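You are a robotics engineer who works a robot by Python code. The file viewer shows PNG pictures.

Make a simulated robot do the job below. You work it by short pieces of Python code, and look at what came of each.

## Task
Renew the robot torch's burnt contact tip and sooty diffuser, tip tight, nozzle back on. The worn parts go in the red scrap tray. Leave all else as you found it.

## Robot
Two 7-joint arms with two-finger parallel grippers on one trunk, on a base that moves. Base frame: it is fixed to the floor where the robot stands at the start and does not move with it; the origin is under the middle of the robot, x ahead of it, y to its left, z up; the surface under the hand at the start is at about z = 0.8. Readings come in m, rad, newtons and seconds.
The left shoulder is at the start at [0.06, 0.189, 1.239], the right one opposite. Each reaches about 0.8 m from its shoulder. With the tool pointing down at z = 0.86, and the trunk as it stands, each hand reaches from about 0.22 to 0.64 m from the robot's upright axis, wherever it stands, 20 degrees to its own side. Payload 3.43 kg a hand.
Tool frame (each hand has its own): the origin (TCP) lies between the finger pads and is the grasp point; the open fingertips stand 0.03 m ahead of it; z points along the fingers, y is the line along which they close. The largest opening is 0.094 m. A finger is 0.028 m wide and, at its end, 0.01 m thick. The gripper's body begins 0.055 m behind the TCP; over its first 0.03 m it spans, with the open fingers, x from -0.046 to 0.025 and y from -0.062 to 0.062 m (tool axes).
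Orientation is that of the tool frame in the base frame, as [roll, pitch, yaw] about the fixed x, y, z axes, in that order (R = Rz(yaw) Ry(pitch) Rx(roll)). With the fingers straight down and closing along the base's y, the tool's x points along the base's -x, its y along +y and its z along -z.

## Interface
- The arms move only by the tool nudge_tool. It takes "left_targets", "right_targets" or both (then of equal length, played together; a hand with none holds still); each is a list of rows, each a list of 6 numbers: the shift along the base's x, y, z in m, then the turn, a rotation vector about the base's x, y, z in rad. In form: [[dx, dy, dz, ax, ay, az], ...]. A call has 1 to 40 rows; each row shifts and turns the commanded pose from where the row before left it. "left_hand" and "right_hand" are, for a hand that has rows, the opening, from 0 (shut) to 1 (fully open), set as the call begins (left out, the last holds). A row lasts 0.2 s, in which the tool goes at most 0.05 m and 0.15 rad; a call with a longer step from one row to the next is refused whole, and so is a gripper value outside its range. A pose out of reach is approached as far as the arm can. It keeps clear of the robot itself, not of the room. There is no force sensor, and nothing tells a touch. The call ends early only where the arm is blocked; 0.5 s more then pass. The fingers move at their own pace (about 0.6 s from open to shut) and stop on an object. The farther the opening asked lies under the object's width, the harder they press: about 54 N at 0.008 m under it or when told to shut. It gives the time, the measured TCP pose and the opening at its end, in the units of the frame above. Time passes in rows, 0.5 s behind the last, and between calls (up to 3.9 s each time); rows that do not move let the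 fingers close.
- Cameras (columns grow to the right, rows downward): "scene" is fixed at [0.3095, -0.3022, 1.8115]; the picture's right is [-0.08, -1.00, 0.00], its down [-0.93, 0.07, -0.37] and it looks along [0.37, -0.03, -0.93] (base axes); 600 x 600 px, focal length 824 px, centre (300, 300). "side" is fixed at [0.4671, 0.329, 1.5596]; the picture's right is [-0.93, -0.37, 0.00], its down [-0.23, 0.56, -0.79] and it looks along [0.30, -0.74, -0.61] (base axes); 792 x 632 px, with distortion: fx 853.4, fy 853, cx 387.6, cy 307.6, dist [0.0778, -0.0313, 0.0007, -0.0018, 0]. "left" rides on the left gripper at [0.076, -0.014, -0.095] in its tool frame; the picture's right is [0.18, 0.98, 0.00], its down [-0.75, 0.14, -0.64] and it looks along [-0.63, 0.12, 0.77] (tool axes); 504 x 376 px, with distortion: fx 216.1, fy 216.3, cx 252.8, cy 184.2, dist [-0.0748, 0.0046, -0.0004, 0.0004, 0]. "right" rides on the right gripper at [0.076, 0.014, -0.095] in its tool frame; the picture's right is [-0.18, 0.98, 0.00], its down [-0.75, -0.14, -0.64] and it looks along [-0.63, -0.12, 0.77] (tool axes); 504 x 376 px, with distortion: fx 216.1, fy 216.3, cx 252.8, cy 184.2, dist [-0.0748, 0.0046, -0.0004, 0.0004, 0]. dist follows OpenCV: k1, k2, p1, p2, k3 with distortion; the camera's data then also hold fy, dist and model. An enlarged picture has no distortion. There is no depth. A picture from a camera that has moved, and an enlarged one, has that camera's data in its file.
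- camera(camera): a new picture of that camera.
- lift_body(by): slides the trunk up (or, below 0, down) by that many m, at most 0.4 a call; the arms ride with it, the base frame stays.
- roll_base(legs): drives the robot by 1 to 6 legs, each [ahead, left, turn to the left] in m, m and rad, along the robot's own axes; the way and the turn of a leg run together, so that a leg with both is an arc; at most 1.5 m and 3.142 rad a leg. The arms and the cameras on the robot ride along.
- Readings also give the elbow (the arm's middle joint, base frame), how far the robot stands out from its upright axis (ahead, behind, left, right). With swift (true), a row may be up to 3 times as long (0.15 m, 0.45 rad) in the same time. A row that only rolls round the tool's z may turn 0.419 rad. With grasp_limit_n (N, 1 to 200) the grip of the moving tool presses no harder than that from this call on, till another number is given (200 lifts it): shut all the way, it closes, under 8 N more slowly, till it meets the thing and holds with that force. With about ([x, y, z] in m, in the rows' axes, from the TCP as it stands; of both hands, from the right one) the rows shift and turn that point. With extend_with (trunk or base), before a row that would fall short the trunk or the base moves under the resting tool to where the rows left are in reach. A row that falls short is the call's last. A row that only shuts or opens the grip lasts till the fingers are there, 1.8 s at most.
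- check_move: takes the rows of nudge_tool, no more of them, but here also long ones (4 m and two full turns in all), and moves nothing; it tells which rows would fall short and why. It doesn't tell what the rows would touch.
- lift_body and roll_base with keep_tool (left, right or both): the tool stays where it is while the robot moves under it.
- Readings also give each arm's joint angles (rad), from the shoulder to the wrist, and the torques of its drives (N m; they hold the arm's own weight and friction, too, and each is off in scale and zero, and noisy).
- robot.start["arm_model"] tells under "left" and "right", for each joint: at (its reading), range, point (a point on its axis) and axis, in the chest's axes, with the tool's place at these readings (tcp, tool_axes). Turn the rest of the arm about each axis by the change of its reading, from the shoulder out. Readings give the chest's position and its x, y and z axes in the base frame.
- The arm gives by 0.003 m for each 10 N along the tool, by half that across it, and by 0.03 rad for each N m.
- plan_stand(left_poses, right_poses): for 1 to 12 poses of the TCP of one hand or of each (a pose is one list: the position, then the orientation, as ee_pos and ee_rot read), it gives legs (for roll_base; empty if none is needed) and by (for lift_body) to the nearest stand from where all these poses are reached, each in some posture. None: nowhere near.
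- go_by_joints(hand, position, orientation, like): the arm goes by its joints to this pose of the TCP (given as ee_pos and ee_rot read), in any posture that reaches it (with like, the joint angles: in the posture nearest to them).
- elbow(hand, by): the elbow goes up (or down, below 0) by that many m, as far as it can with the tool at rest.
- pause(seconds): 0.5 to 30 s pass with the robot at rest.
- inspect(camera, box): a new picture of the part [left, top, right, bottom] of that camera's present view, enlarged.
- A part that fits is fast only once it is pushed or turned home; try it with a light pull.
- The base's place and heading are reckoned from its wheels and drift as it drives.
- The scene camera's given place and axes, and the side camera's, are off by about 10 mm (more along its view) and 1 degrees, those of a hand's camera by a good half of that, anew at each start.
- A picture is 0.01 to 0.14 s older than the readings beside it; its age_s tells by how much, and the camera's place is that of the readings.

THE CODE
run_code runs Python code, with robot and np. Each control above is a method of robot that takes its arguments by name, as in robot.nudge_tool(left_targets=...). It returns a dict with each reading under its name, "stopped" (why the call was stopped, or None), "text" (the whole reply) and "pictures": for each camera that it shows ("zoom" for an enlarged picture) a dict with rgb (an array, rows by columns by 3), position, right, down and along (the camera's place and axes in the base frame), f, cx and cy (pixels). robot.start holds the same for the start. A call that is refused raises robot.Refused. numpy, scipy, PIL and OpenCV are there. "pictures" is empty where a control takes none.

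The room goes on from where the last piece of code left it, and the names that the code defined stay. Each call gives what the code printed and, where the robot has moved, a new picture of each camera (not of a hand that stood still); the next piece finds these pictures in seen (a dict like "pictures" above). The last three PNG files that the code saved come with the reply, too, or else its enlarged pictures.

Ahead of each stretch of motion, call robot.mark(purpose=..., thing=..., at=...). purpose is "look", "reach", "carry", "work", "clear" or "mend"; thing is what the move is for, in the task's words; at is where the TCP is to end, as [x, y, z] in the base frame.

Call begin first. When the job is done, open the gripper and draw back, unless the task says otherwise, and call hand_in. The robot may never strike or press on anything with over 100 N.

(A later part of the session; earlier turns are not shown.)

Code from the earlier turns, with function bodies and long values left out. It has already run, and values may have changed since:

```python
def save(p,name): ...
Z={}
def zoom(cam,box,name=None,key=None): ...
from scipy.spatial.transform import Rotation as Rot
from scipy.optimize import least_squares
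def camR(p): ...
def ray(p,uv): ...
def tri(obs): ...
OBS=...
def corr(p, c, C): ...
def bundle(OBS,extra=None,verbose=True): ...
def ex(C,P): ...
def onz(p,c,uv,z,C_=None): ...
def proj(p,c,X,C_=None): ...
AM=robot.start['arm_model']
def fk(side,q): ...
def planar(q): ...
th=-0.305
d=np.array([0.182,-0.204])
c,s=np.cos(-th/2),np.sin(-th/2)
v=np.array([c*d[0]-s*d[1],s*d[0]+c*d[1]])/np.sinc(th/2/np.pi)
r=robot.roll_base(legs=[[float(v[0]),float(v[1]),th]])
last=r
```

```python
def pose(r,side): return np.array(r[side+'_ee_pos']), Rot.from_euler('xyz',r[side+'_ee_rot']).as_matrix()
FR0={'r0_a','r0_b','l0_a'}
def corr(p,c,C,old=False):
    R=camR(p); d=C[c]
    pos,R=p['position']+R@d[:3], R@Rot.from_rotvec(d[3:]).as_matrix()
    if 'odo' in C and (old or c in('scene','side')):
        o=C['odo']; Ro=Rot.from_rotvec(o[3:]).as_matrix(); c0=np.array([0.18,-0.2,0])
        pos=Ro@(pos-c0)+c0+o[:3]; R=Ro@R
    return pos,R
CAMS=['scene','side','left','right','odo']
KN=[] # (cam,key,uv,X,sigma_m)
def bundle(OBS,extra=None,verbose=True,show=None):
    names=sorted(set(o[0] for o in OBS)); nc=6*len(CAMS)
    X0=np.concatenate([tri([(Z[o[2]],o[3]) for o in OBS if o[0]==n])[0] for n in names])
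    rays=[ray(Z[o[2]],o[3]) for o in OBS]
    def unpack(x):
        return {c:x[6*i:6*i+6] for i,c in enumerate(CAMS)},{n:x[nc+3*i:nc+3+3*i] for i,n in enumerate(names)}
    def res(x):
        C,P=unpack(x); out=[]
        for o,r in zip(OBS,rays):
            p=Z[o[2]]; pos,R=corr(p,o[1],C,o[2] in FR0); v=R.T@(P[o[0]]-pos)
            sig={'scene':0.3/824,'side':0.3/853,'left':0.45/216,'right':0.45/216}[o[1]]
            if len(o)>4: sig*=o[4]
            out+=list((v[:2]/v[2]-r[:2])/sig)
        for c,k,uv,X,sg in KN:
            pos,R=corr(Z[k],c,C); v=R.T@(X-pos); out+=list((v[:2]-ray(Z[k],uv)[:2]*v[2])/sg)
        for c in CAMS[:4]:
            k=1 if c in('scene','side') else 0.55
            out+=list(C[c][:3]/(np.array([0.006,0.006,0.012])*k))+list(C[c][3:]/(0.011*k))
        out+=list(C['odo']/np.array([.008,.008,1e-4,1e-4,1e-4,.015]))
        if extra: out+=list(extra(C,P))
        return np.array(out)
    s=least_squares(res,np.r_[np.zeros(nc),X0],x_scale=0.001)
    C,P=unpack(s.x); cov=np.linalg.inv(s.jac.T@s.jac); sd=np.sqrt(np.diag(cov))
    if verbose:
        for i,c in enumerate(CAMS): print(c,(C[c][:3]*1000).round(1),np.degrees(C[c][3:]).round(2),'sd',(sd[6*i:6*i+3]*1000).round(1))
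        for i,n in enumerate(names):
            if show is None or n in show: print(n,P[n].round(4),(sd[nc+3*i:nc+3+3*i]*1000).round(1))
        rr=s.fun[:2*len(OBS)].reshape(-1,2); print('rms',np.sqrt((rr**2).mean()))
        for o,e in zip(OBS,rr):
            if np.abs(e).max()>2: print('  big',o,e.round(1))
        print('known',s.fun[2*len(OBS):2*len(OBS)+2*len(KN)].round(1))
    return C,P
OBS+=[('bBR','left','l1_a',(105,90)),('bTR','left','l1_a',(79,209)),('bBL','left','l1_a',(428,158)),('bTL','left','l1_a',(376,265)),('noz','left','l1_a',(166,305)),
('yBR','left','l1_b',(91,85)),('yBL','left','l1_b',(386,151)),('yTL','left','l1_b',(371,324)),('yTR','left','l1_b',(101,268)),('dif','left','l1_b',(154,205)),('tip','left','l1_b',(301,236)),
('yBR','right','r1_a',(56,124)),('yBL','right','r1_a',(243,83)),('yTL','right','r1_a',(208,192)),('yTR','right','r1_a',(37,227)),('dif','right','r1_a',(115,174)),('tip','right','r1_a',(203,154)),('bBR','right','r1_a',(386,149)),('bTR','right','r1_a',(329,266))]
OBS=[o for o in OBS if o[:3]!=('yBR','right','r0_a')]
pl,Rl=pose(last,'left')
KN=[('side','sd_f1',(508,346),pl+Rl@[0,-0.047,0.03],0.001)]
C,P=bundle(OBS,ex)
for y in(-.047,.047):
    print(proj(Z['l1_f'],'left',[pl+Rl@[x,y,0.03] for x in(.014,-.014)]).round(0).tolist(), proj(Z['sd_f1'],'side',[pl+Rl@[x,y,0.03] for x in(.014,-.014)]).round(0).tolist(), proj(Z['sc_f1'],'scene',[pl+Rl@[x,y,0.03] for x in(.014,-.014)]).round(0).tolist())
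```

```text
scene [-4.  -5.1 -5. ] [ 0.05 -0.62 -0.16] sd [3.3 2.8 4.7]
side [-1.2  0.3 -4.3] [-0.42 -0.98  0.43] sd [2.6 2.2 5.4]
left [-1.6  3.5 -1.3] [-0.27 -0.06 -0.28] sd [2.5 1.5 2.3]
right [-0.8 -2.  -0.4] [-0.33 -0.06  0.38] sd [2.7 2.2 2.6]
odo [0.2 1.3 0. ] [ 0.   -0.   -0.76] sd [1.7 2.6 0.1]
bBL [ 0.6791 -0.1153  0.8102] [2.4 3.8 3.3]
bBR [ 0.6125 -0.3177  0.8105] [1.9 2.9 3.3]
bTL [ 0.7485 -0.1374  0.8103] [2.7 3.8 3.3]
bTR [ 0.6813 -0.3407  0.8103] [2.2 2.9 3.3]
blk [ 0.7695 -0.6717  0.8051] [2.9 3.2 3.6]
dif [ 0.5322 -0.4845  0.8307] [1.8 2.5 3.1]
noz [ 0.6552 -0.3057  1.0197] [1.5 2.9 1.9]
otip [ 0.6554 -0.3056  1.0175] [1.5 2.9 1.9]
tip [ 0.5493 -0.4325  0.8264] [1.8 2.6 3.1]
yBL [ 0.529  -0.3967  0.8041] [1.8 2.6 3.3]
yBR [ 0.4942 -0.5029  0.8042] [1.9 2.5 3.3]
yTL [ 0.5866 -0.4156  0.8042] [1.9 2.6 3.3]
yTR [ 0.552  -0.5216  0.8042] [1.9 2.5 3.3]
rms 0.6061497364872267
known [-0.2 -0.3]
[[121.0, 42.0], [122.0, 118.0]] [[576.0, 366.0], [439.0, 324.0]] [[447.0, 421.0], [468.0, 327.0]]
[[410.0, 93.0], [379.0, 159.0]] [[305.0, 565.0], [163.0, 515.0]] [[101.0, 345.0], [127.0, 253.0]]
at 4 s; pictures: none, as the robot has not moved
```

```python
def Rdown(yaw): return Rot.from_euler('z',yaw).as_matrix()@np.diag([-1.,1,-1])
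def yaw_of(R): return np.arctan2(-R[1,0],-R[0,0])
def tilt(R): return R[:2,2]
LOG=[]
def status(r,sides=('left','right')):
    for s in sides:
        p,R=pose(r,s)
        print(s,'pos',p.round(4),'yaw',round(yaw_of(R),3),'tilt',tilt(R).round(4),'w',r[s+'_grip_width'],'\n   q',r[s+'_joint angles'],'tq',r[s+'_joint torques'])
    print('t',r['t'],'stopped',r['stopped'],'chest',r['chest position'],'base',r['robot x, y, heading'])
def smooth_path(pts,step=0.035,nmin=1,rad=0.03):
    # polyline with rounded corners, eased at both ends -> positions after each row
    pts=[np.array(p,float) for p in pts]; dense=[pts[0]]
    for i in range(1,len(pts)-1):
        a,b,c=pts[i-1],pts[i],pts[i+1]; la,lc=np.linalg.norm(b-a),np.linalg.norm(c-b)
        k=min(rad,la*0.5,lc*0.5); p0=b+(a-b)/la*k; p2=b+(c-b)/lc*k
        for t in np.linspace(0,1,10): dense.append((1-t)**2*p0+2*t*(1-t)*b+t*t*p2)
    dense.append(pts[-1]); dense=np.array(dense)
    s=np.r_[0,np.cumsum(np.linalg.norm(np.diff(dense,axis=0),axis=1))]
    n=max(nmin,int(np.ceil(s[-1]/step*1.25)))
    u=ease(n)
    return np.array([np.interp(u*s[-1],s,dense[:,k]) for k in range(3)]).T,u
def ease(n):
    t=(np.arange(n)+0.5)/n; w=np.minimum(1,np.minimum(t,1-t)/0.2+0.15); return np.cumsum(w)/w.sum()
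def rows_to(p0,R0,way,R1=None,step=0.035,rstep=0.12,nmin=1,rad=0.03,rv=None):
    if rv is None: rv=np.zeros(3) if R1 is None else Rot.from_matrix(R1@R0.T).as_rotvec()
    nmin=max(nmin,int(np.ceil(np.linalg.norm(rv)/rstep*1.25)))
    X,u=smooth_path([p0]+list(way),step,nmin,rad)
    dX=np.diff(np.vstack([p0,X]),axis=0); du=np.diff(np.r_[0,u])
    return np.c_[dX,np.outer(du,rv)]
def go(left=None,right=None,**kw):
    global last
    a={}
    if left is not None and right is not None:
        n=max(len(left),len(right)); left=np.vstack([left,np.zeros((n-len(left),6))]); right=np.vstack([right,np.zeros((n-len(right),6))])
    if left is not None: a['left_targets']=np.asarray(left,float).tolist()
    if right is not None: a['right_targets']=np.asarray(right,float).tolist()
    r=robot.nudge_tool(**a,**kw); last=r; LOG.append({k:v for k,v in r.items() if k!='pictures'})
    status(r,[s for s,x in(('left',left),('right',right)) if x is not None])
    return r
YL=-0.32
pl,Rl=pose(last,'left')
tgt=np.array([0.6552,-0.3060,1.075])
rows=rows_to(pl,Rl,[tgt+[0,0,0.05],tgt],Rdown(YL),rad=0.05)
print(robot.check_move(left_targets=rows.tolist())['text'])
robot.mark(purpose="reach",thing="nozzle",at=[0.655,-0.306,0.992])
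r=go(left=rows,left_hand=0.55)
print(r['text'])
```

```text
every row is in reach
left pos [ 0.6529 -0.3026  1.0758] yaw -0.322 tilt [-0.0002 -0.0006] w 0.0519 
   q [-0.305, 0.766, 0.103, 1.684, 0.003, 0.586, 0.304] tq [0.7, -13.02, -5.07, -3.81, 0.08, -0.09, 0.05]
t 6.2 stopped None chest [0.1846, -0.2081, 1.298] base [0.1809, -0.2072, -0.321]
t: 6.2
left_ee_pos: [0.6529, -0.3026, 1.0758]
left_ee_rot: [-3.141, 0.0, 2.82]
left_grip_width: 0.0519
left_joint angles: [-0.305, 0.766, 0.103, 1.684, 0.003, 0.586, 0.304]
left_joint torques: [0.7, -13.02, -5.07, -3.81, 0.08, -0.09, 0.05]
left_elbow: [0.5044, -0.1943, 1.4892]
right_ee_pos: [0.3967, -0.7584, 1.2024]
right_ee_rot: [3.141, 0.0, 2.824]
right_grip_width: 0.0943
right_joint angles: [0.702, 0.408, 0.197, 1.66, 0.0, 0.876, -0.702]
right_joint torques: [-0.9, -10.76, -8.04, -3.13, -0.2, 0.22, 0.02]
right_elbow: [0.2757, -0.5607, 1.5549]
left joints allow a turn about the tool's z of: [3.316, -2.618]
trunk travel left (down, up): [-0.87, 0.12]
robot x, y, heading: [0.1809, -0.2072, -0.321]
stands out: [0.526, 0.25, 0.27, 0.518]
chest position: [0.1846, -0.2081, 1.298]
chest axes: [[0.9491, -0.3148, -0.0017], [0.3148, 0.9491, 0.0011], [0.0013, -0.0016, 1.0]]
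at 6 s; pictures: scene, left, side
```

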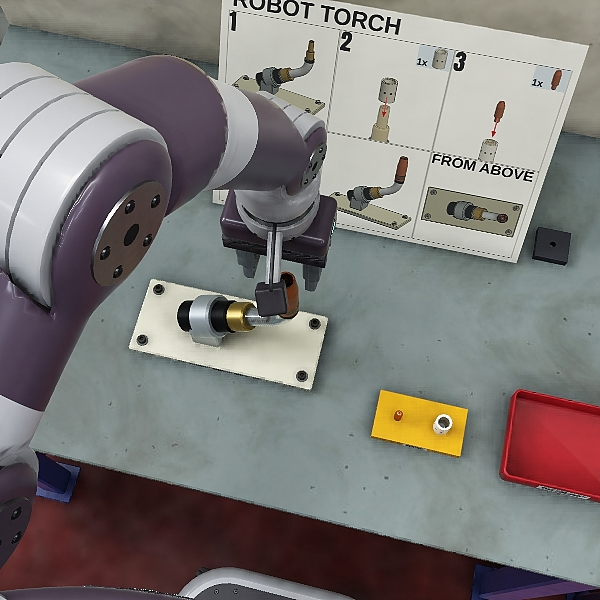

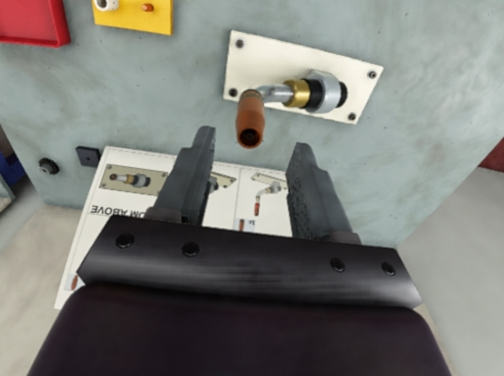

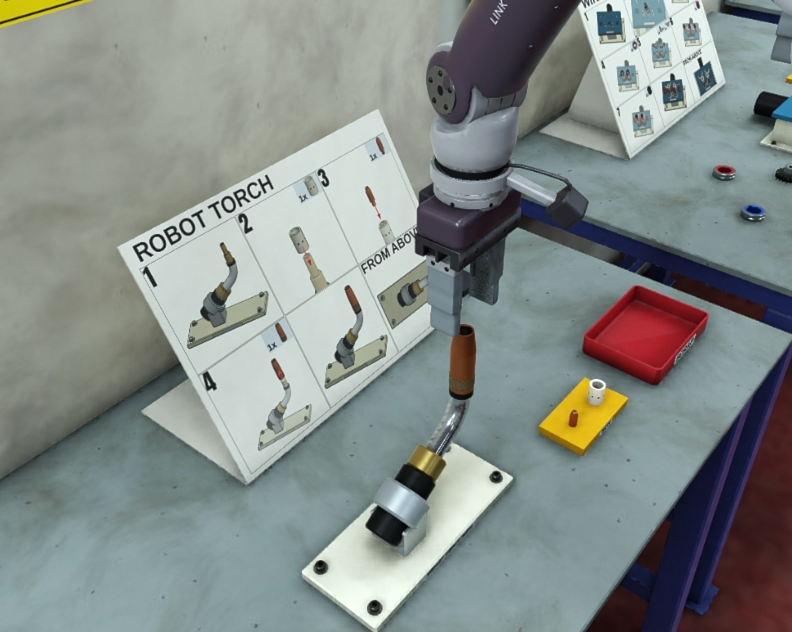

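```python
# hand-camera mount as reported, from a resting reading
def mount(r,side,p):
    pt,Rt=pose(r,side); return Rt.T@(p['position']-pt), Rt.T@camR(p)
MT={s:mount(robot.start,s,robot.start['pictures'][s]) for s in('left','right')}
print(MT)
def tcp_of(p,side):
    o,Rm=MT[side]; Rt=camR(p)@Rm.T; return p['position']-Rt@o,Rt
p=zoom("left",[190,80,320,177],'a.png','l2_a'); print(tcp_of(p,'left')[0], tcp_of(Z['l1_a'],'left')[0])
zoom("left",[220,20,390,147],'b.png','l2_b')
zoom("side",[400,270,532,375],'c.png','sd_f2')
```

```text
{'left': (array([ 0.0775998 , -0.01560257, -0.09516996]), array([[ 1.82642851e-01, -7.52624126e-01, -6.32612452e-01],
       [ 9.83179306e-01,  1.39680320e-01,  1.17676933e-01],
       [-2.02988898e-04, -6.43464322e-01,  7.65476077e-01]])), 'right': (array([ 0.07688492,  0.0114712 , -0.09460582]), array([[-0.18397976, -0.75274433, -0.63208181],
       [ 0.98292214, -0.13831734, -0.12137699],
       [ 0.00393797, -0.64361812,  0.76533666]]))}
[ 0.65384589 -0.3013717   1.07583621] [ 0.57596855 -0.34234555  1.24227495]
at 6 s; pictures: a.png, b.png, c.png
```

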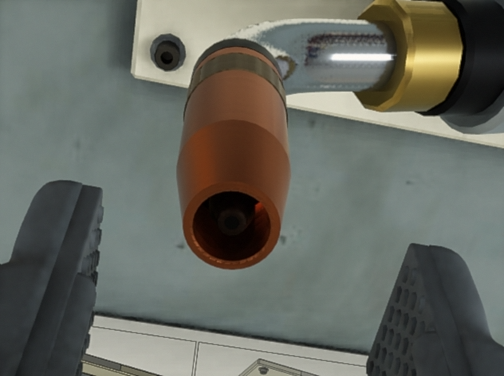

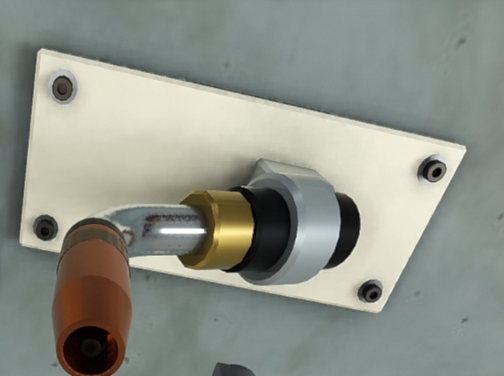

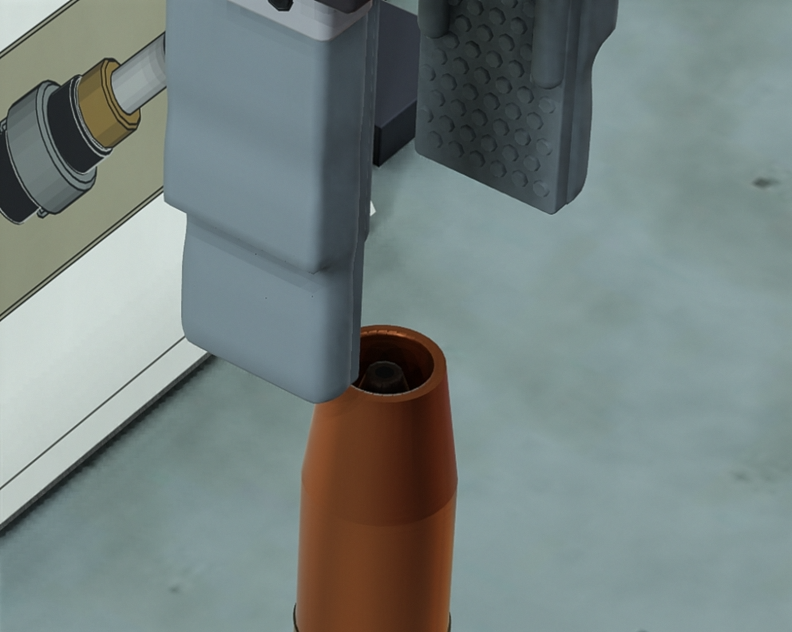

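```python
print(last['pictures'].keys())
for nm,p in [('seen',seen['left']),('zoom',Z['l2_a'])]:
    o,Rm=mount(last,'left',p); print(nm,o.round(4),Rm.round(4).tolist(),p['position'],p['age_s'])
r=robot.camera(camera='left'); print(r.keys()); print(r['text']); p=r['pictures']['left']; print(p['position'])
r=robot.camera(camera='right'); p=r['pictures']['right']; print(mount(last,'right',p))
for s in('left','right'):
    for rr in (robot.start,last):
        t,R,_=fk(s,rr[s+'_joint angles']); A=np.array(rr['chest axes']).T
        print(s,(np.array(rr['chest position'])+A@t).round(4),rr[s+'_ee_pos'])
```

```text
dict_keys([])
seen [ 0.077  -0.0142 -0.0953] [[0.1847, -0.7529, -0.6317], [0.9828, 0.1419, 0.1183], [0.0006, -0.6427, 0.7662]] [ 0.5754 -0.2917  1.1711] 0.017
zoom [ 0.077  -0.0142 -0.0953] [[0.1847, -0.7529, -0.6317], [0.9828, 0.1419, 0.1183], [0.0006, -0.6427, 0.7662]] [ 0.5754 -0.2917  1.1711] 0.017
dict_keys(['stopped', 'text', 'taken', 'pictures'])
taken
[ 0.5754 -0.2917  1.1711]
(array([ 0.07397529,  0.01310714, -0.09359225]), array([[-0.18758616, -0.75449135, -0.62893102],
       [ 0.98224557, -0.1455588 , -0.11834815],
       [-0.00225379, -0.63996518,  0.7684006 ]]))
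left [ 0.4137 -0.0031  1.1851] [0.4141, -0.003, 1.1836]
left [ 0.6509 -0.2996  1.0779] [0.6529, -0.3026, 1.0758]
right [ 0.3758 -0.4538  1.1439] [0.3771, -0.4551, 1.1427]
right [ 0.3957 -0.7557  1.2035] [0.3967, -0.7584, 1.2024]
at 6 s; pictures: none, as the robot has not moved
```

```python
from scipy.sparse import lil_matrix
def nomR(side):
    s=1 if side=='left' else -1
    R=np.array([[0.1835*s,-0.7535,-0.6314],[0.983,0.1405*s,0.1185*s],[0,-0.6425,0.7663]]); u,_,vt=np.linalg.svd(R); return u@vt
MT={'left':(np.array([0.076,-0.014,-0.095]),nomR('left')),'right':(np.array([0.076,0.014,-0.095]),nomR('right'))}
ST={}   # station: side, prior pos, prior R, old-frame flag, sigma
KEY={}  # picture key -> station
def station(name,side,keys,r=None,old=False):
    p,R=tcp_of(Z[keys[0]],side); sg=0.001
    if r is not None:
        p2,R2=pose(r,side); p=(p+p2)/2; R=Rot.from_matrix([R,R2]).mean().as_matrix(); sg=0.0007
    ST[name]=dict(side=side,p=p,R=R,old=old,sg=sg)
    for k in keys: KEY[k]=name
station('L0','left',['l0_a'],robot.start,True); station('R0','right',['r0_a','r0_b'],robot.start,True)
station('L1','left',['l1_a','l1_b','l1_f']); station('R1','right',['r1_a'])
station('L2','left',['l2_a','l2_b'],last)
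OBS+=[('noz','left','l2_a',(232,224)),('bTR','left','l2_a',(167,53)),('bBR','left','l2_b',(63,89)),('bBL','left','l2_b',(436,170)),('bTL','left','l2_b',(371,292))]
# finger corners: (cam,key,uv,station,sx,sy,opening)
FO=[('side','sd_f1',(438,324),'L1',-1,-1,.094),('side','sd_f1',(575,366),'L1',1,-1,.094),
    ('side','sd_f2',(415,152),'L2',-1,-1,.0519),('side','sd_f2',(555,215),'L2',1,-1,.0519),
    ('left','l1_f',(115,47),'L1',1,-1,.094),('left','l1_f',(116,118),'L1',-1,-1,.094),('left','l1_f',(408,100),'L1',1,1,.094),('left','l1_f',(378,158),'L1',-1,1,.094),
    ('left','l2_a',(103,187),'L2',1,-1,.0519),('left','l2_a',(93,313),'L2',-1,-1,.0519),('left','l2_a',(412,242),'L2',1,1,.0519),('left','l2_a',(367,355),'L2',-1,1,.0519)]
class Sol: pass
def solve(extra=ex,show=None,verbose=True):
    names=sorted(set(o[0] for o in OBS)); sts=list(ST)
    nc=30; nf=3; i0=nc+nf; i1=i0+6*len(sts)
    X0=np.concatenate([P[n] if n in P else tri([(Z[o[2]],o[3]) for o in OBS if o[0]==n])[0] for n in names])
    rays=[ray(Z[o[2]],o[3]) for o in OBS]; frays=[ray(Z[o[1]],o[2]) for o in FO]
    fixed={c:(robot.start['pictures'][c]['position'],camR(robot.start['pictures'][c])) for c in('scene','side')}
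    c0=np.array([0.18,-0.2,0])
    def unpack(x):
        S_=Sol(); S_.C={c:x[6*i:6*i+6] for i,c in enumerate(CAMS)}; S_.f=x[nc:i0]
        S_.P={n:x[i1+3*i:i1+3+3*i] for i,n in enumerate(names)}
        o=S_.C['odo']; Ro=Rot.from_rotvec(o[3:]).as_matrix()
        S_.T={};S_.cam={};S_.mt={}
        for s in('left','right'):
            d=S_.C[s]; S_.mt[s]=(MT[s][0]+MT[s][1]@d[:3],MT[s][1]@Rot.from_rotvec(d[3:]).as_matrix())
        dR=Rot.from_rotvec(x[i0:i1].reshape(-1,6)[:,3:]).as_matrix()
        for i,n in enumerate(sts):
            s=ST[n]; p=s['p']+x[i0+6*i:i0+6*i+3]; R=dR[i]@s['R']
            if s['old']: p=Ro@(p-c0)+c0+o[:3]; R=Ro@R
            S_.T[n]=(p,R); m=S_.mt[s['side']]; S_.cam[n]=(p+R@m[0],R@m[1])
        for c in fixed:
            p,R=fixed[c]; d=S_.C[c]; S_.cam[c]=(Ro@(p+R@d[:3]-c0)+c0+o[:3],Ro@R@Rot.from_rotvec(d[3:]).as_matrix())
        return S_
    def res(x):
        S_=unpack(x); out=[]
        for o,r in zip(OBS,rays):
            pos,R=S_.cam[o[1] if o[1] in fixed else KEY[o[2]]]; v=R.T@(S_.P[o[0]]-pos)
            sig={'scene':0.25/824,'side':0.25/853,'left':0.3/216,'right':0.3/216}[o[1]]
            if len(o)>4: sig*=o[4]
            out+=list((v[:2]/v[2]-r[:2])/sig)
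        for o,r in zip(FO,frays):
            pos,R=S_.cam[o[0] if o[0] in fixed else KEY[o[1]]]; p,Rt=S_.T[o[3]]
            X=p+Rt@np.array([o[4]*(0.014+S_.f[0]),o[5]*(o[6]/2+S_.f[1]),0.03+S_.f[2]])
            v=R.T@(X-pos); out+=list((v[:2]-r[:2]*v[2])/0.0004)
        for c in CAMS[:4]:
            k=1 if c in fixed else 0.55
            out+=list(S_.C[c][:3]/(np.array([0.006,0.006,0.012])*k))+list(S_.C[c][3:]/(0.011*k))
        out+=list(S_.C['odo']/np.array([.008,.008,1e-4,1e-4,1e-4,.015]))+list(S_.f/np.array([.001,.001,.0006]))
        for i,n in enumerate(sts):
            sg=ST[n]['sg']; out+=list(x[i0+6*i:i0+6*i+6]/np.array([sg,sg,sg,sg*2.5,sg*2.5,sg*2.5]))
        if extra: out+=list(extra(S_.C,S_.P))
        return np.array(out)
    s=least_squares(res,np.r_[np.zeros(i1),X0],x_scale=0.001,method='lm')
    S_=unpack(s.x); sd=np.sqrt(np.diag(np.linalg.inv(s.jac.T@s.jac)))
    if verbose:
        for i,c in enumerate(CAMS): print(c,(S_.C[c][:3]*1000).round(1),np.degrees(S_.C[c][3:]).round(2),'sd',(sd[6*i:6*i+3]*1000).round(1))
        print('finger',(S_.f*1000).round(2))
        for i,n in enumerate(sts): print(n,S_.T[n][0].round(4),'d',(s.x[i0+6*i:i0+6*i+6]*1000).round(1),'tilt',tilt(S_.T[n][1]).round(4))
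        for i,n in enumerate(names):
            if show is None or n in show: print(n,S_.P[n].round(4),(sd[i1+3*i:i1+3+3*i]*1000).round(1))
        rr=s.fun[:2*(len(OBS)+len(FO))].reshape(-1,2); print('rms',np.sqrt((rr**2).mean()))
        for o,e in zip(OBS+FO,rr):
            if np.abs(e).max()>2: print('  big',o,e.round(1))
    return S_
SS=solve(show=['noz','otip','tip','dif','yTL','bTL']); P=SS.P
print('nozzle minus TCP',((P['noz']-SS.T['L2'][0])*1000).round(1))
```

```text
scene [-8.2  0.1 -2.4] [ 0.1  -0.64 -0.2 ] sd [2.4 2.3 2.9]
side [ 5.2  1.7 -3.2] [-0.44 -1.09  0.47] sd [2.1 1.8 2.4]
left [-0.5  0.9 -4.2] [-0.35 -0.01 -0.22] sd [0.4 0.6 1.1]
right [ 1.3 -2.1 -4.7] [-0.17 -0.    0.45] sd [2.2 2.  1.9]
odo [ 3.9 -1.7 -0. ] [ 0.   0.  -0.9] sd [1.6 1.9 0.1]
finger [-0.65  1.2   0.03]
L0 [ 0.4209 -0.0094  1.1836] d [ 0.6 -0.2 -0.1 -1.   0.8  0.2] tilt [-0.0021  0.0008]
R0 [ 0.376  -0.4613  1.1426] d [-0.5  0.1  0.   1.2 -0.2  0.5] tilt [-0.0013  0.0029]
L1 [ 0.5743 -0.3443  1.2428] d [ 0.2 -0.8  0.2 -0.2 -3.3 -0.1] tilt [-0.0006  0.004 ]
R1 [ 0.3999 -0.7604  1.1989] d [ 0.8 -0.2 -0.1 -1.8  0.2 -2.2] tilt [-0.0029  0.0042]
L2 [ 0.6519 -0.302   1.076 ] d [-0.5  0.5  0.   0.5  0.6 -0.2] tilt [-0.0007 -0.0006]
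bTL [ 0.7453 -0.1386  0.8157] [1.4 1.1 1.8]
dif [ 0.5307 -0.482   0.8353] [1.1 1.2 1.8]
noz [ 0.6524 -0.3049  1.0233] [0.7 0.6 1.1]
otip [ 0.6525 -0.3048  1.021 ] [0.8 0.7 1.1]
tip [ 0.5477 -0.4305  0.8312] [1.1 1.  1.8]
yTL [ 0.5847 -0.4137  0.8091] [1.1 1.  1.8]
rms 0.8031726633376939
  big ('noz', 'left', 'l0_a', (189, 313)) [ 2.5 -0.1]
  big ('bTR', 'left', 'l0_a', (276, 217)) [-2.4  1.4]
  big ('bTL', 'left', 'l2_b', (371, 292)) [2.3 1. ]
nozzle minus TCP [  0.5  -2.9 -52.7]
at 6 s; pictures: none, as the robot has not moved
```

```python
CMD={'left':np.array([0.6522,-0.3022,1.076])}   # best estimate of the commanded place
def mv(side,way,yaw=0.0,step=0.035,nmin=1,rad=0.03,rstep=0.12):
    rows=rows_to(CMD[side],None,way,rv=np.array([0,0,yaw]),step=step,nmin=nmin,rad=rad,rstep=rstep)
    CMD[side]=np.array(way[-1],float); return rows
c=CMD['left']
r=go(left=mv('left',[c+[0.0005,-0.0029,-0.02],c+[0.0005,-0.0029,-0.081]],step=0.02))
zoom("left",[190,110,320,230],'a.png','l3_a')
zoom("side",[400,310,532,415],'b.png','sd_f3')
```

```text
left pos [ 0.6532 -0.3053  0.9946] yaw -0.322 tilt [-0.0002 -0.0006] w 0.0519 
   q [-0.309, 0.953, 0.162, 1.576, 0.003, 0.449, 0.305] tq [1.38, -13.37, -5.02, -3.01, 0.08, -0.09, 0.01]
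t 7.9 stopped None chest [0.1848, -0.2083, 1.298] base [0.1809, -0.2072, -0.321]
at 8 s; pictures: scene, left, side, a.png, b.png
```

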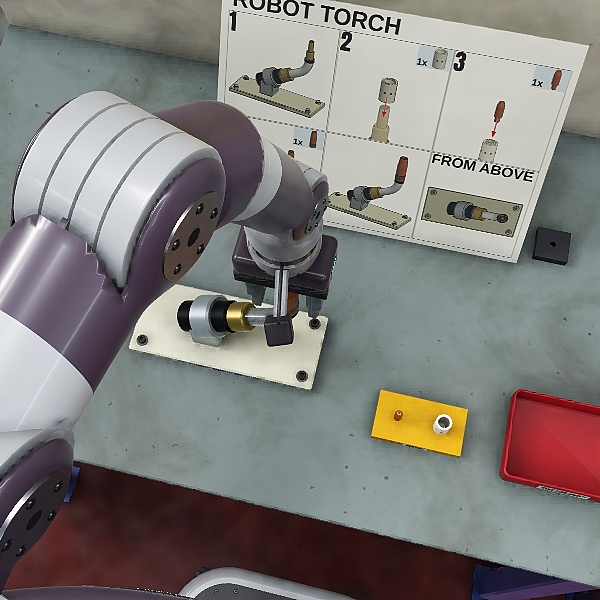

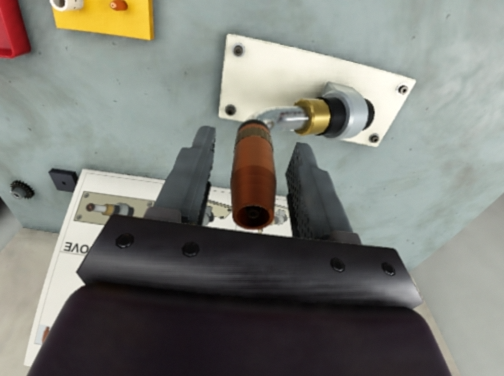

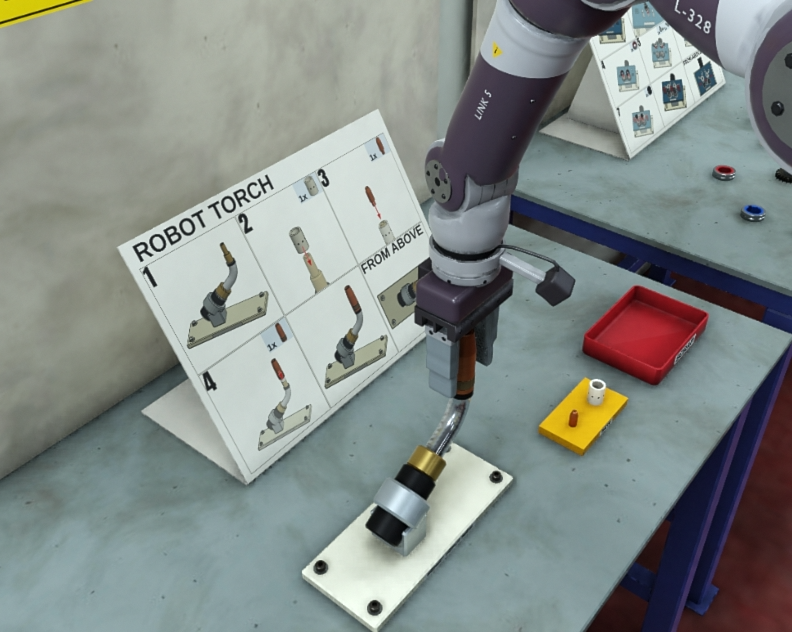

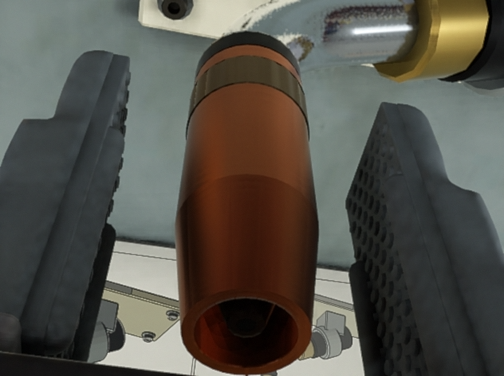

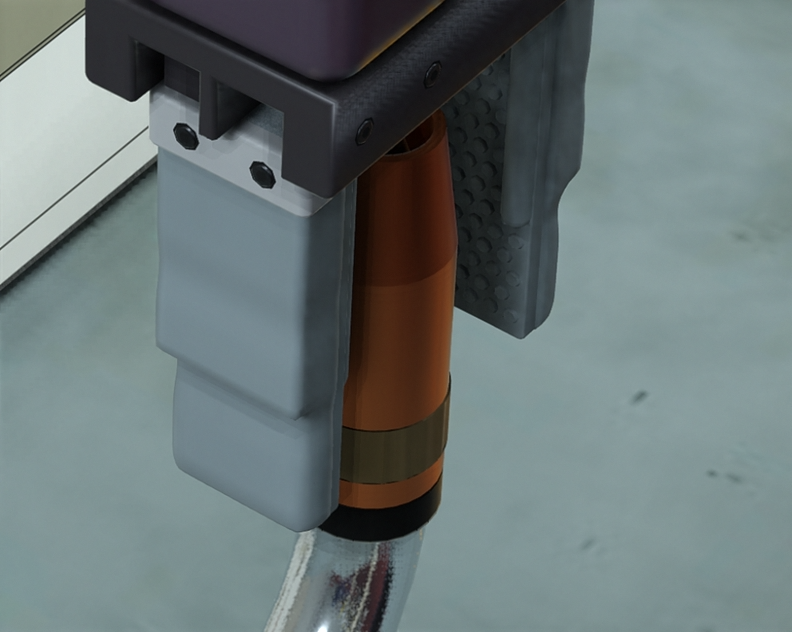

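```python
station('L3','left',['l3_a'],last)
OBS+=[('noz','left','l3_a',(247,333),1.5)]
FO+=[('side','sd_f3',(522,340),'L3',1,-1,.0519)]
SS=solve(verbose=False); P=SS.P
print('nozzle in tool',(SS.T['L3'][1].T@(P['noz']-SS.T['L3'][0])*1000).round(1), P['noz'].round(4))
robot.mark(purpose="work",thing="nozzle: pull it off the torch",at=[0.653,-0.305,1.09])
r=go(left=np.zeros((1,6)),left_hand=0.0)
zoom("side",[400,310,532,415],'a.png','sd_g0')
NOZ_GRIP=CMD['left'].copy()
c=CMD['left']
r=go(left=mv('left',[c+[0,0,0.004]],nmin=2))
zoom("side",[400,310,532,415],'b.png','sd_g1')
```

```text
nozzle in tool [  0.9  -0.2 -30. ] [ 0.6524 -0.305   1.024 ]
left pos [ 0.653  -0.3053  0.9945] yaw -0.322 tilt [-0.0021  0.0001] w 0.0246 
   q [-0.309, 0.953, 0.161, 1.576, 0.002, 0.45, 0.307] tq [1.14, -13.98, -5.16, -2.99, 0.06, -0.01, 0.05]
t 8.5 stopped None chest [0.1848, -0.2084, 1.298] base [0.1809, -0.2072, -0.321]
left pos [ 0.6531 -0.3054  0.9945] yaw -0.32 tilt [-0.0071  0.004 ] w 0.0249 
   q [-0.312, 0.953, 0.161, 1.574, 0.0, 0.457, 0.312] tq [0.17, -18.19, -8.19, -7.03, 0.16, -0.34, 0.0]
t 9.2 stopped None chest [0.186, -0.2082, 1.2977] base [0.1809, -0.2072, -0.32]
at 9 s; pictures: scene, left, side, a.png, b.png
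```

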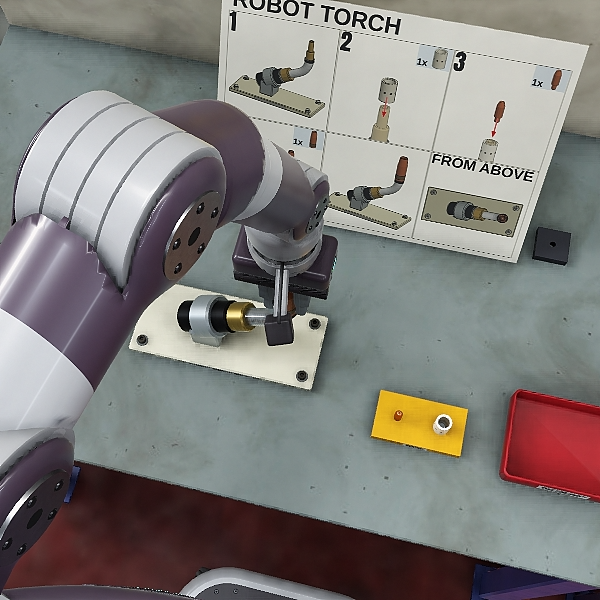

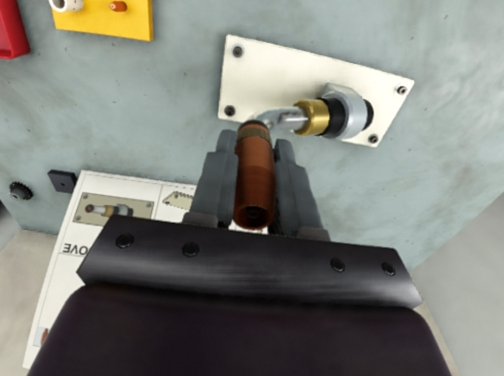

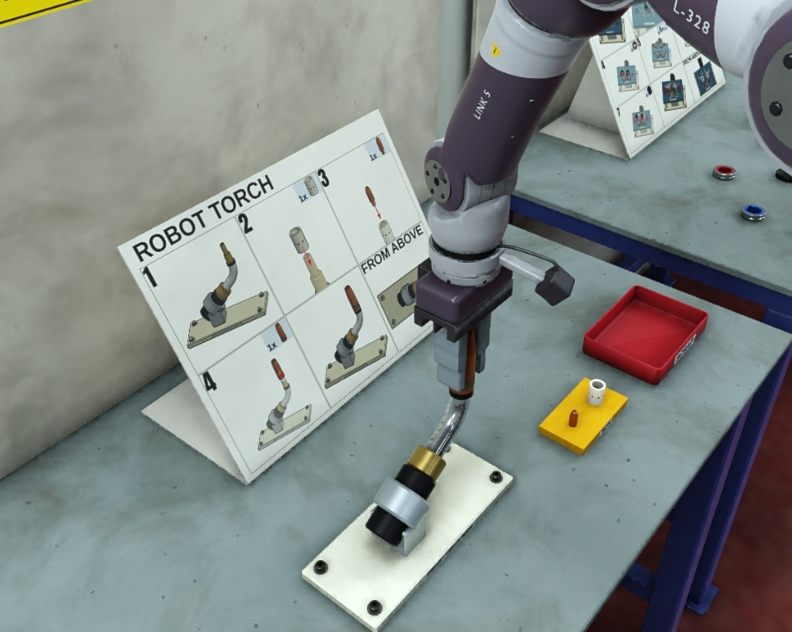

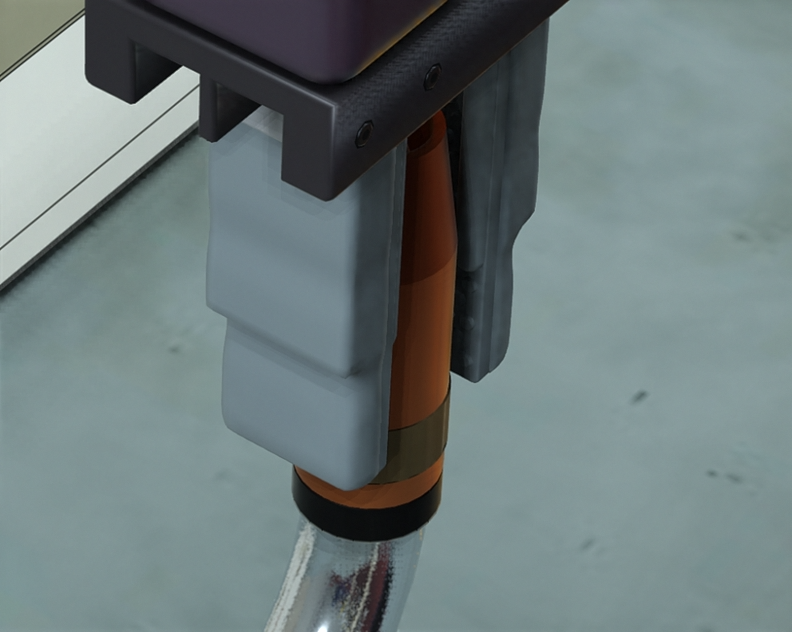

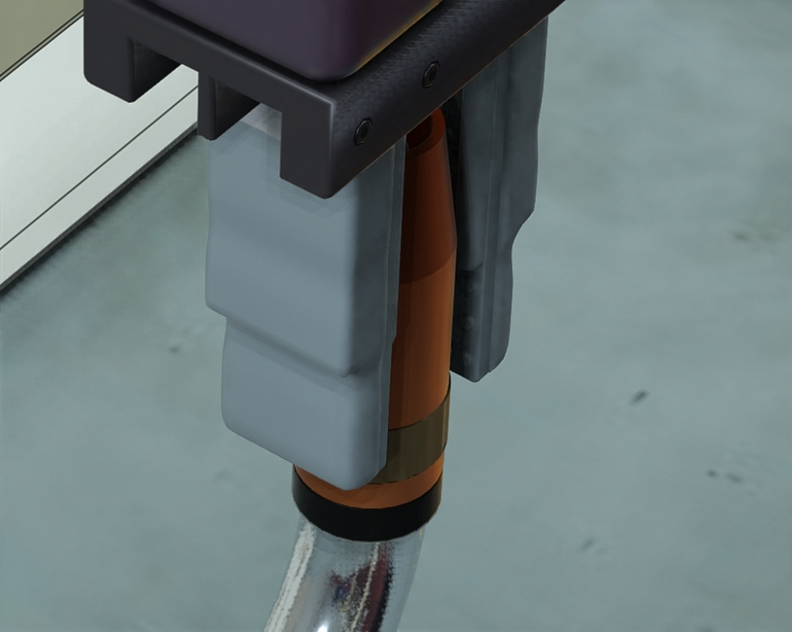

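```python
def wrench(side,r,r0):
    q=r[side+'_joint angles']; t,R,pts=fk(side,q); m=AM[side]; Rr=np.eye(3); J=[]
    for i in range(7):
        a=np.array(m['axis'][i]); a/=np.linalg.norm(a); aw=Rr@a
        J.append(np.r_[np.cross(aw,t-pts[i]),aw]); Rr=Rr@Rot.from_rotvec(a*(q[i]-m['at'][i])).as_matrix()
    J=np.array(J); d=np.array(r[side+'_joint torques'])-np.array(r0[side+'_joint torques'])
    W=1/np.array([.4,.5,.3,.3,.06,.08,.04])
    w=np.linalg.lstsq(np.vstack([J*W[:,None],np.diag([.02,.02,.01,2,2,.1])]),np.r_[d*W,np.zeros(6)],rcond=None)[0]; A=np.array(r['chest axes']).T
    return np.r_[A@w[:3],A@w[3:]].round(2)   # what the arm exerts
BASE_L=LOG[-3]
print(wrench('left',last,BASE_L))
YAW={'left':-0.322}
r=go(left=mv('left',[CMD['left']],yaw=0.4,rstep=0.12)); YAW['left']+=0.4
print(wrench('left',last,BASE_L))
zoom("side",[400,310,532,415],'a.png','sd_g2')
zoom("left",[190,100,320,230],'b.png','l_g2')
```

```text
[ 4.48 -6.42  7.26  0.94  0.8  -0.02]
left pos [ 0.6542 -0.3061  0.9965] yaw 0.077 tilt [0.0035 0.0069] w 0.0249 
   q [-0.314, 0.946, 0.166, 1.573, -0.017, 0.457, 0.726] tq [-0.07, -17.36, -7.74, -6.88, 0.52, -0.79, 0.14]
t 10.5 stopped None chest [0.1856, -0.2075, 1.2977] base [0.1809, -0.2072, -0.32]
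[ 4.   -7.42  4.19  0.49  0.67  0.14]
at 11 s; pictures: scene, left, side, a.png, b.png
```

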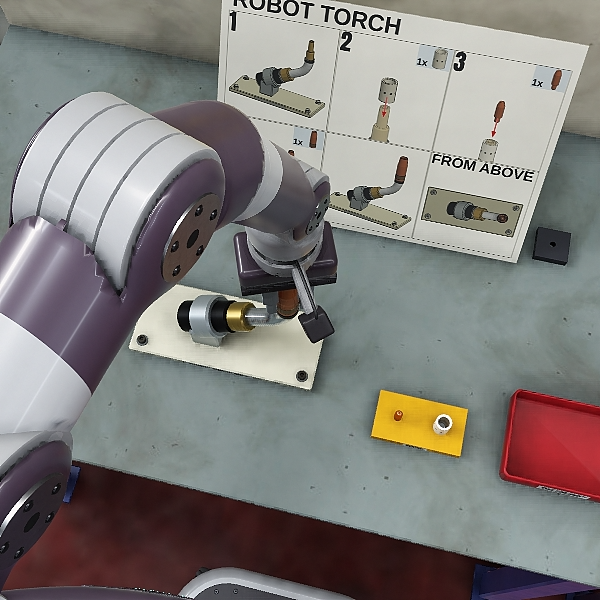

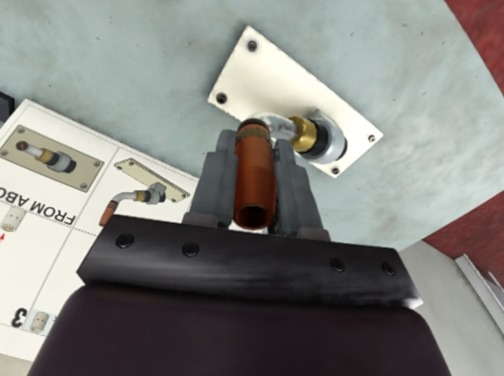

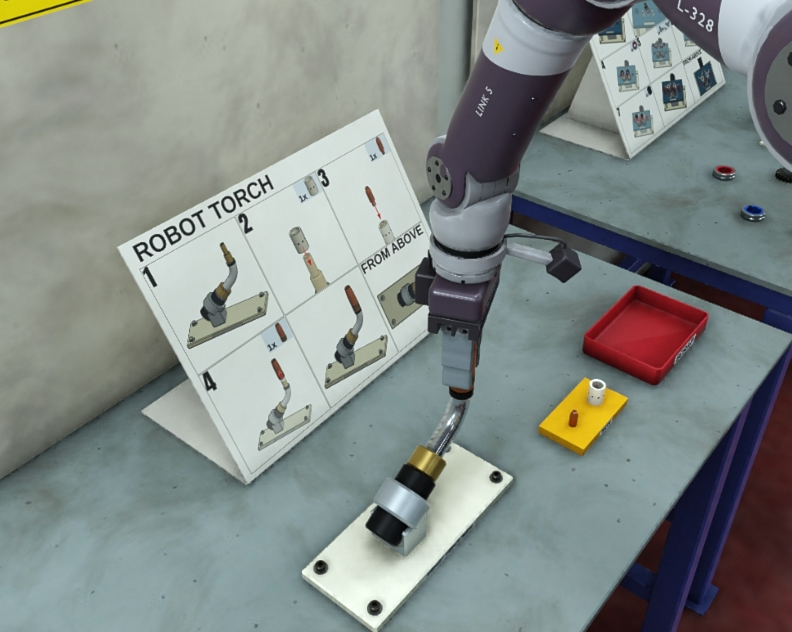

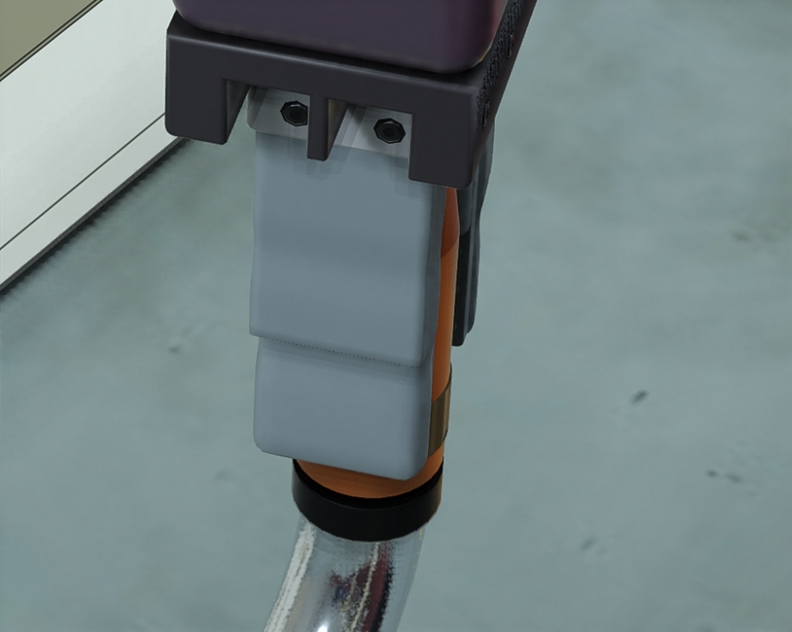

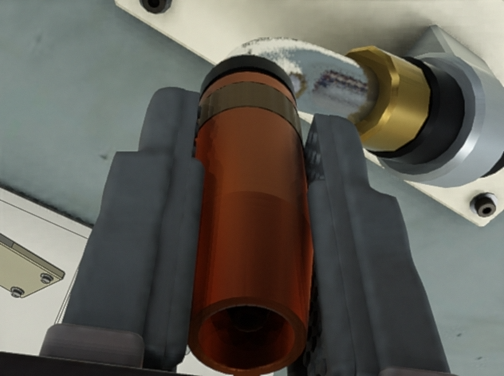

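```python
c=CMD['left']
r=go(left=mv('left',[c+[0,0,0.012]],yaw=0.4,rstep=0.12)); YAW['left']+=0.4
print(wrench('left',last,BASE_L),CMD['left'])
zoom("side",[400,310,532,415],'a.png','sd_g3')
```

```text
left pos [ 0.6533 -0.3039  1.0101] yaw 0.478 tilt [-0.0035  0.009 ] w 0.0249 
   q [-0.312, 0.916, 0.164, 1.578, -0.012, 0.49, 1.122] tq [-0.05, -15.26, -7.26, -6.66, 0.48, -0.88, 0.02]
t 11.9 stopped None chest [0.1851, -0.2074, 1.2978] base [0.1809, -0.2072, -0.32]
[ 5.58 -8.28  0.38  0.54  0.96  0.02] [ 0.6527 -0.3051  1.011 ]
at 12 s; pictures: scene, left, side, a.png
```

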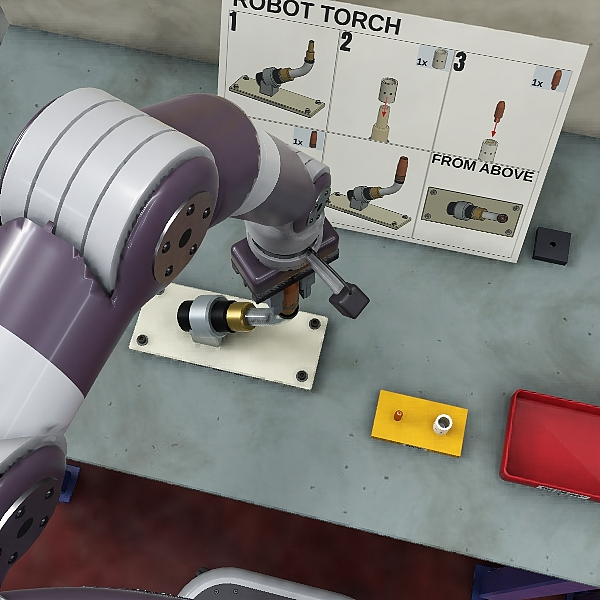

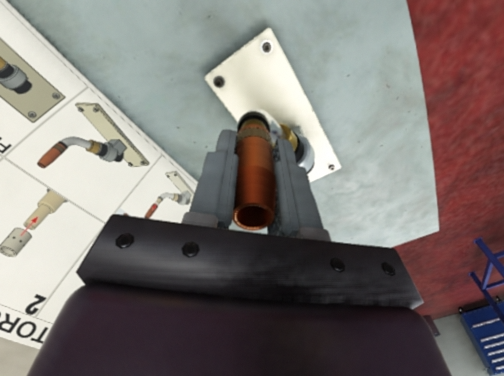

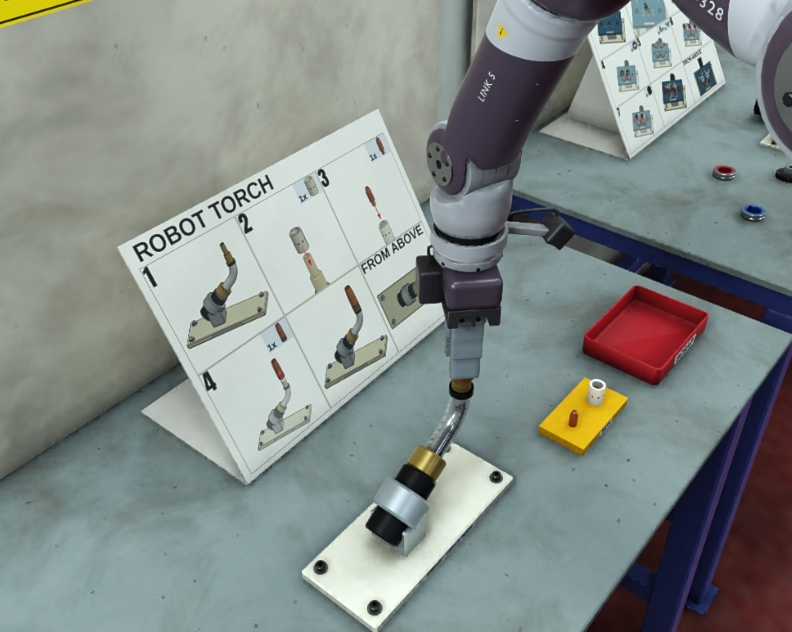

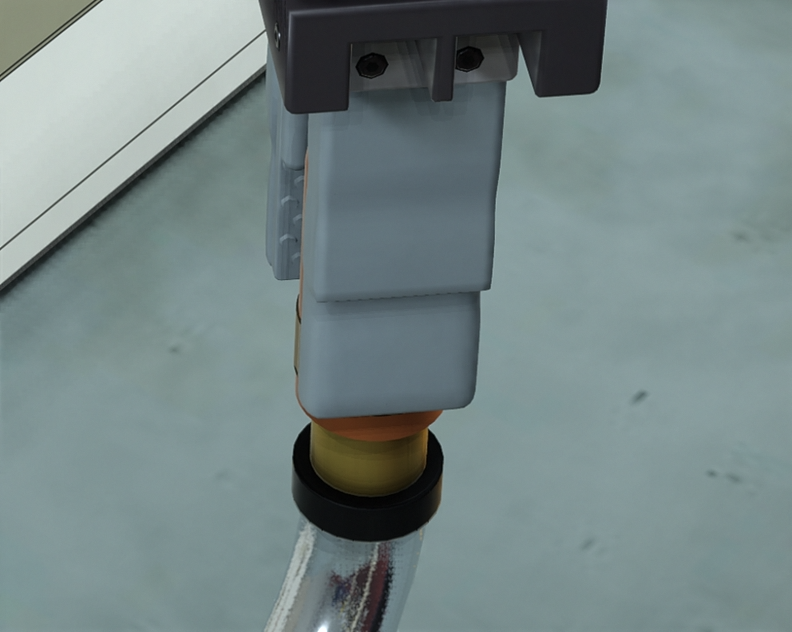

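```python
c=CMD['left']
r=go(left=mv('left',[c+[0,0,0.074]],yaw=-0.8,rstep=0.12,step=0.015)); YAW['left']-=0.8
print(wrench('left',last,BASE_L),CMD['left'])
R_L4=last
zoom("side",[400,280,560,407],'a.png','sd_g4')
zoom("left",[200,60,320,190],'b.png','l4_a')
zoom("left",[215,0,385,127],'c.png','l4_b')
```

```text
left pos [ 0.6532 -0.307   1.0849] yaw -0.318 tilt [ 0.0049 -0.0043] w 0.0249 
   q [-0.311, 0.737, 0.134, 1.656, 0.003, 0.609, 0.309] tq [0.94, -12.99, -5.83, -4.44, 0.01, -0.06, -0.01]
t 14.1 stopped None chest [0.1855, -0.208, 1.2977] base [0.1809, -0.2072, -0.321]
[ 3.65 -3.65  0.27  0.8   0.69 -0.02] [ 0.6527 -0.3051  1.085 ]
at 14 s; pictures: scene, left, side, a.png, b.png, c.png
```

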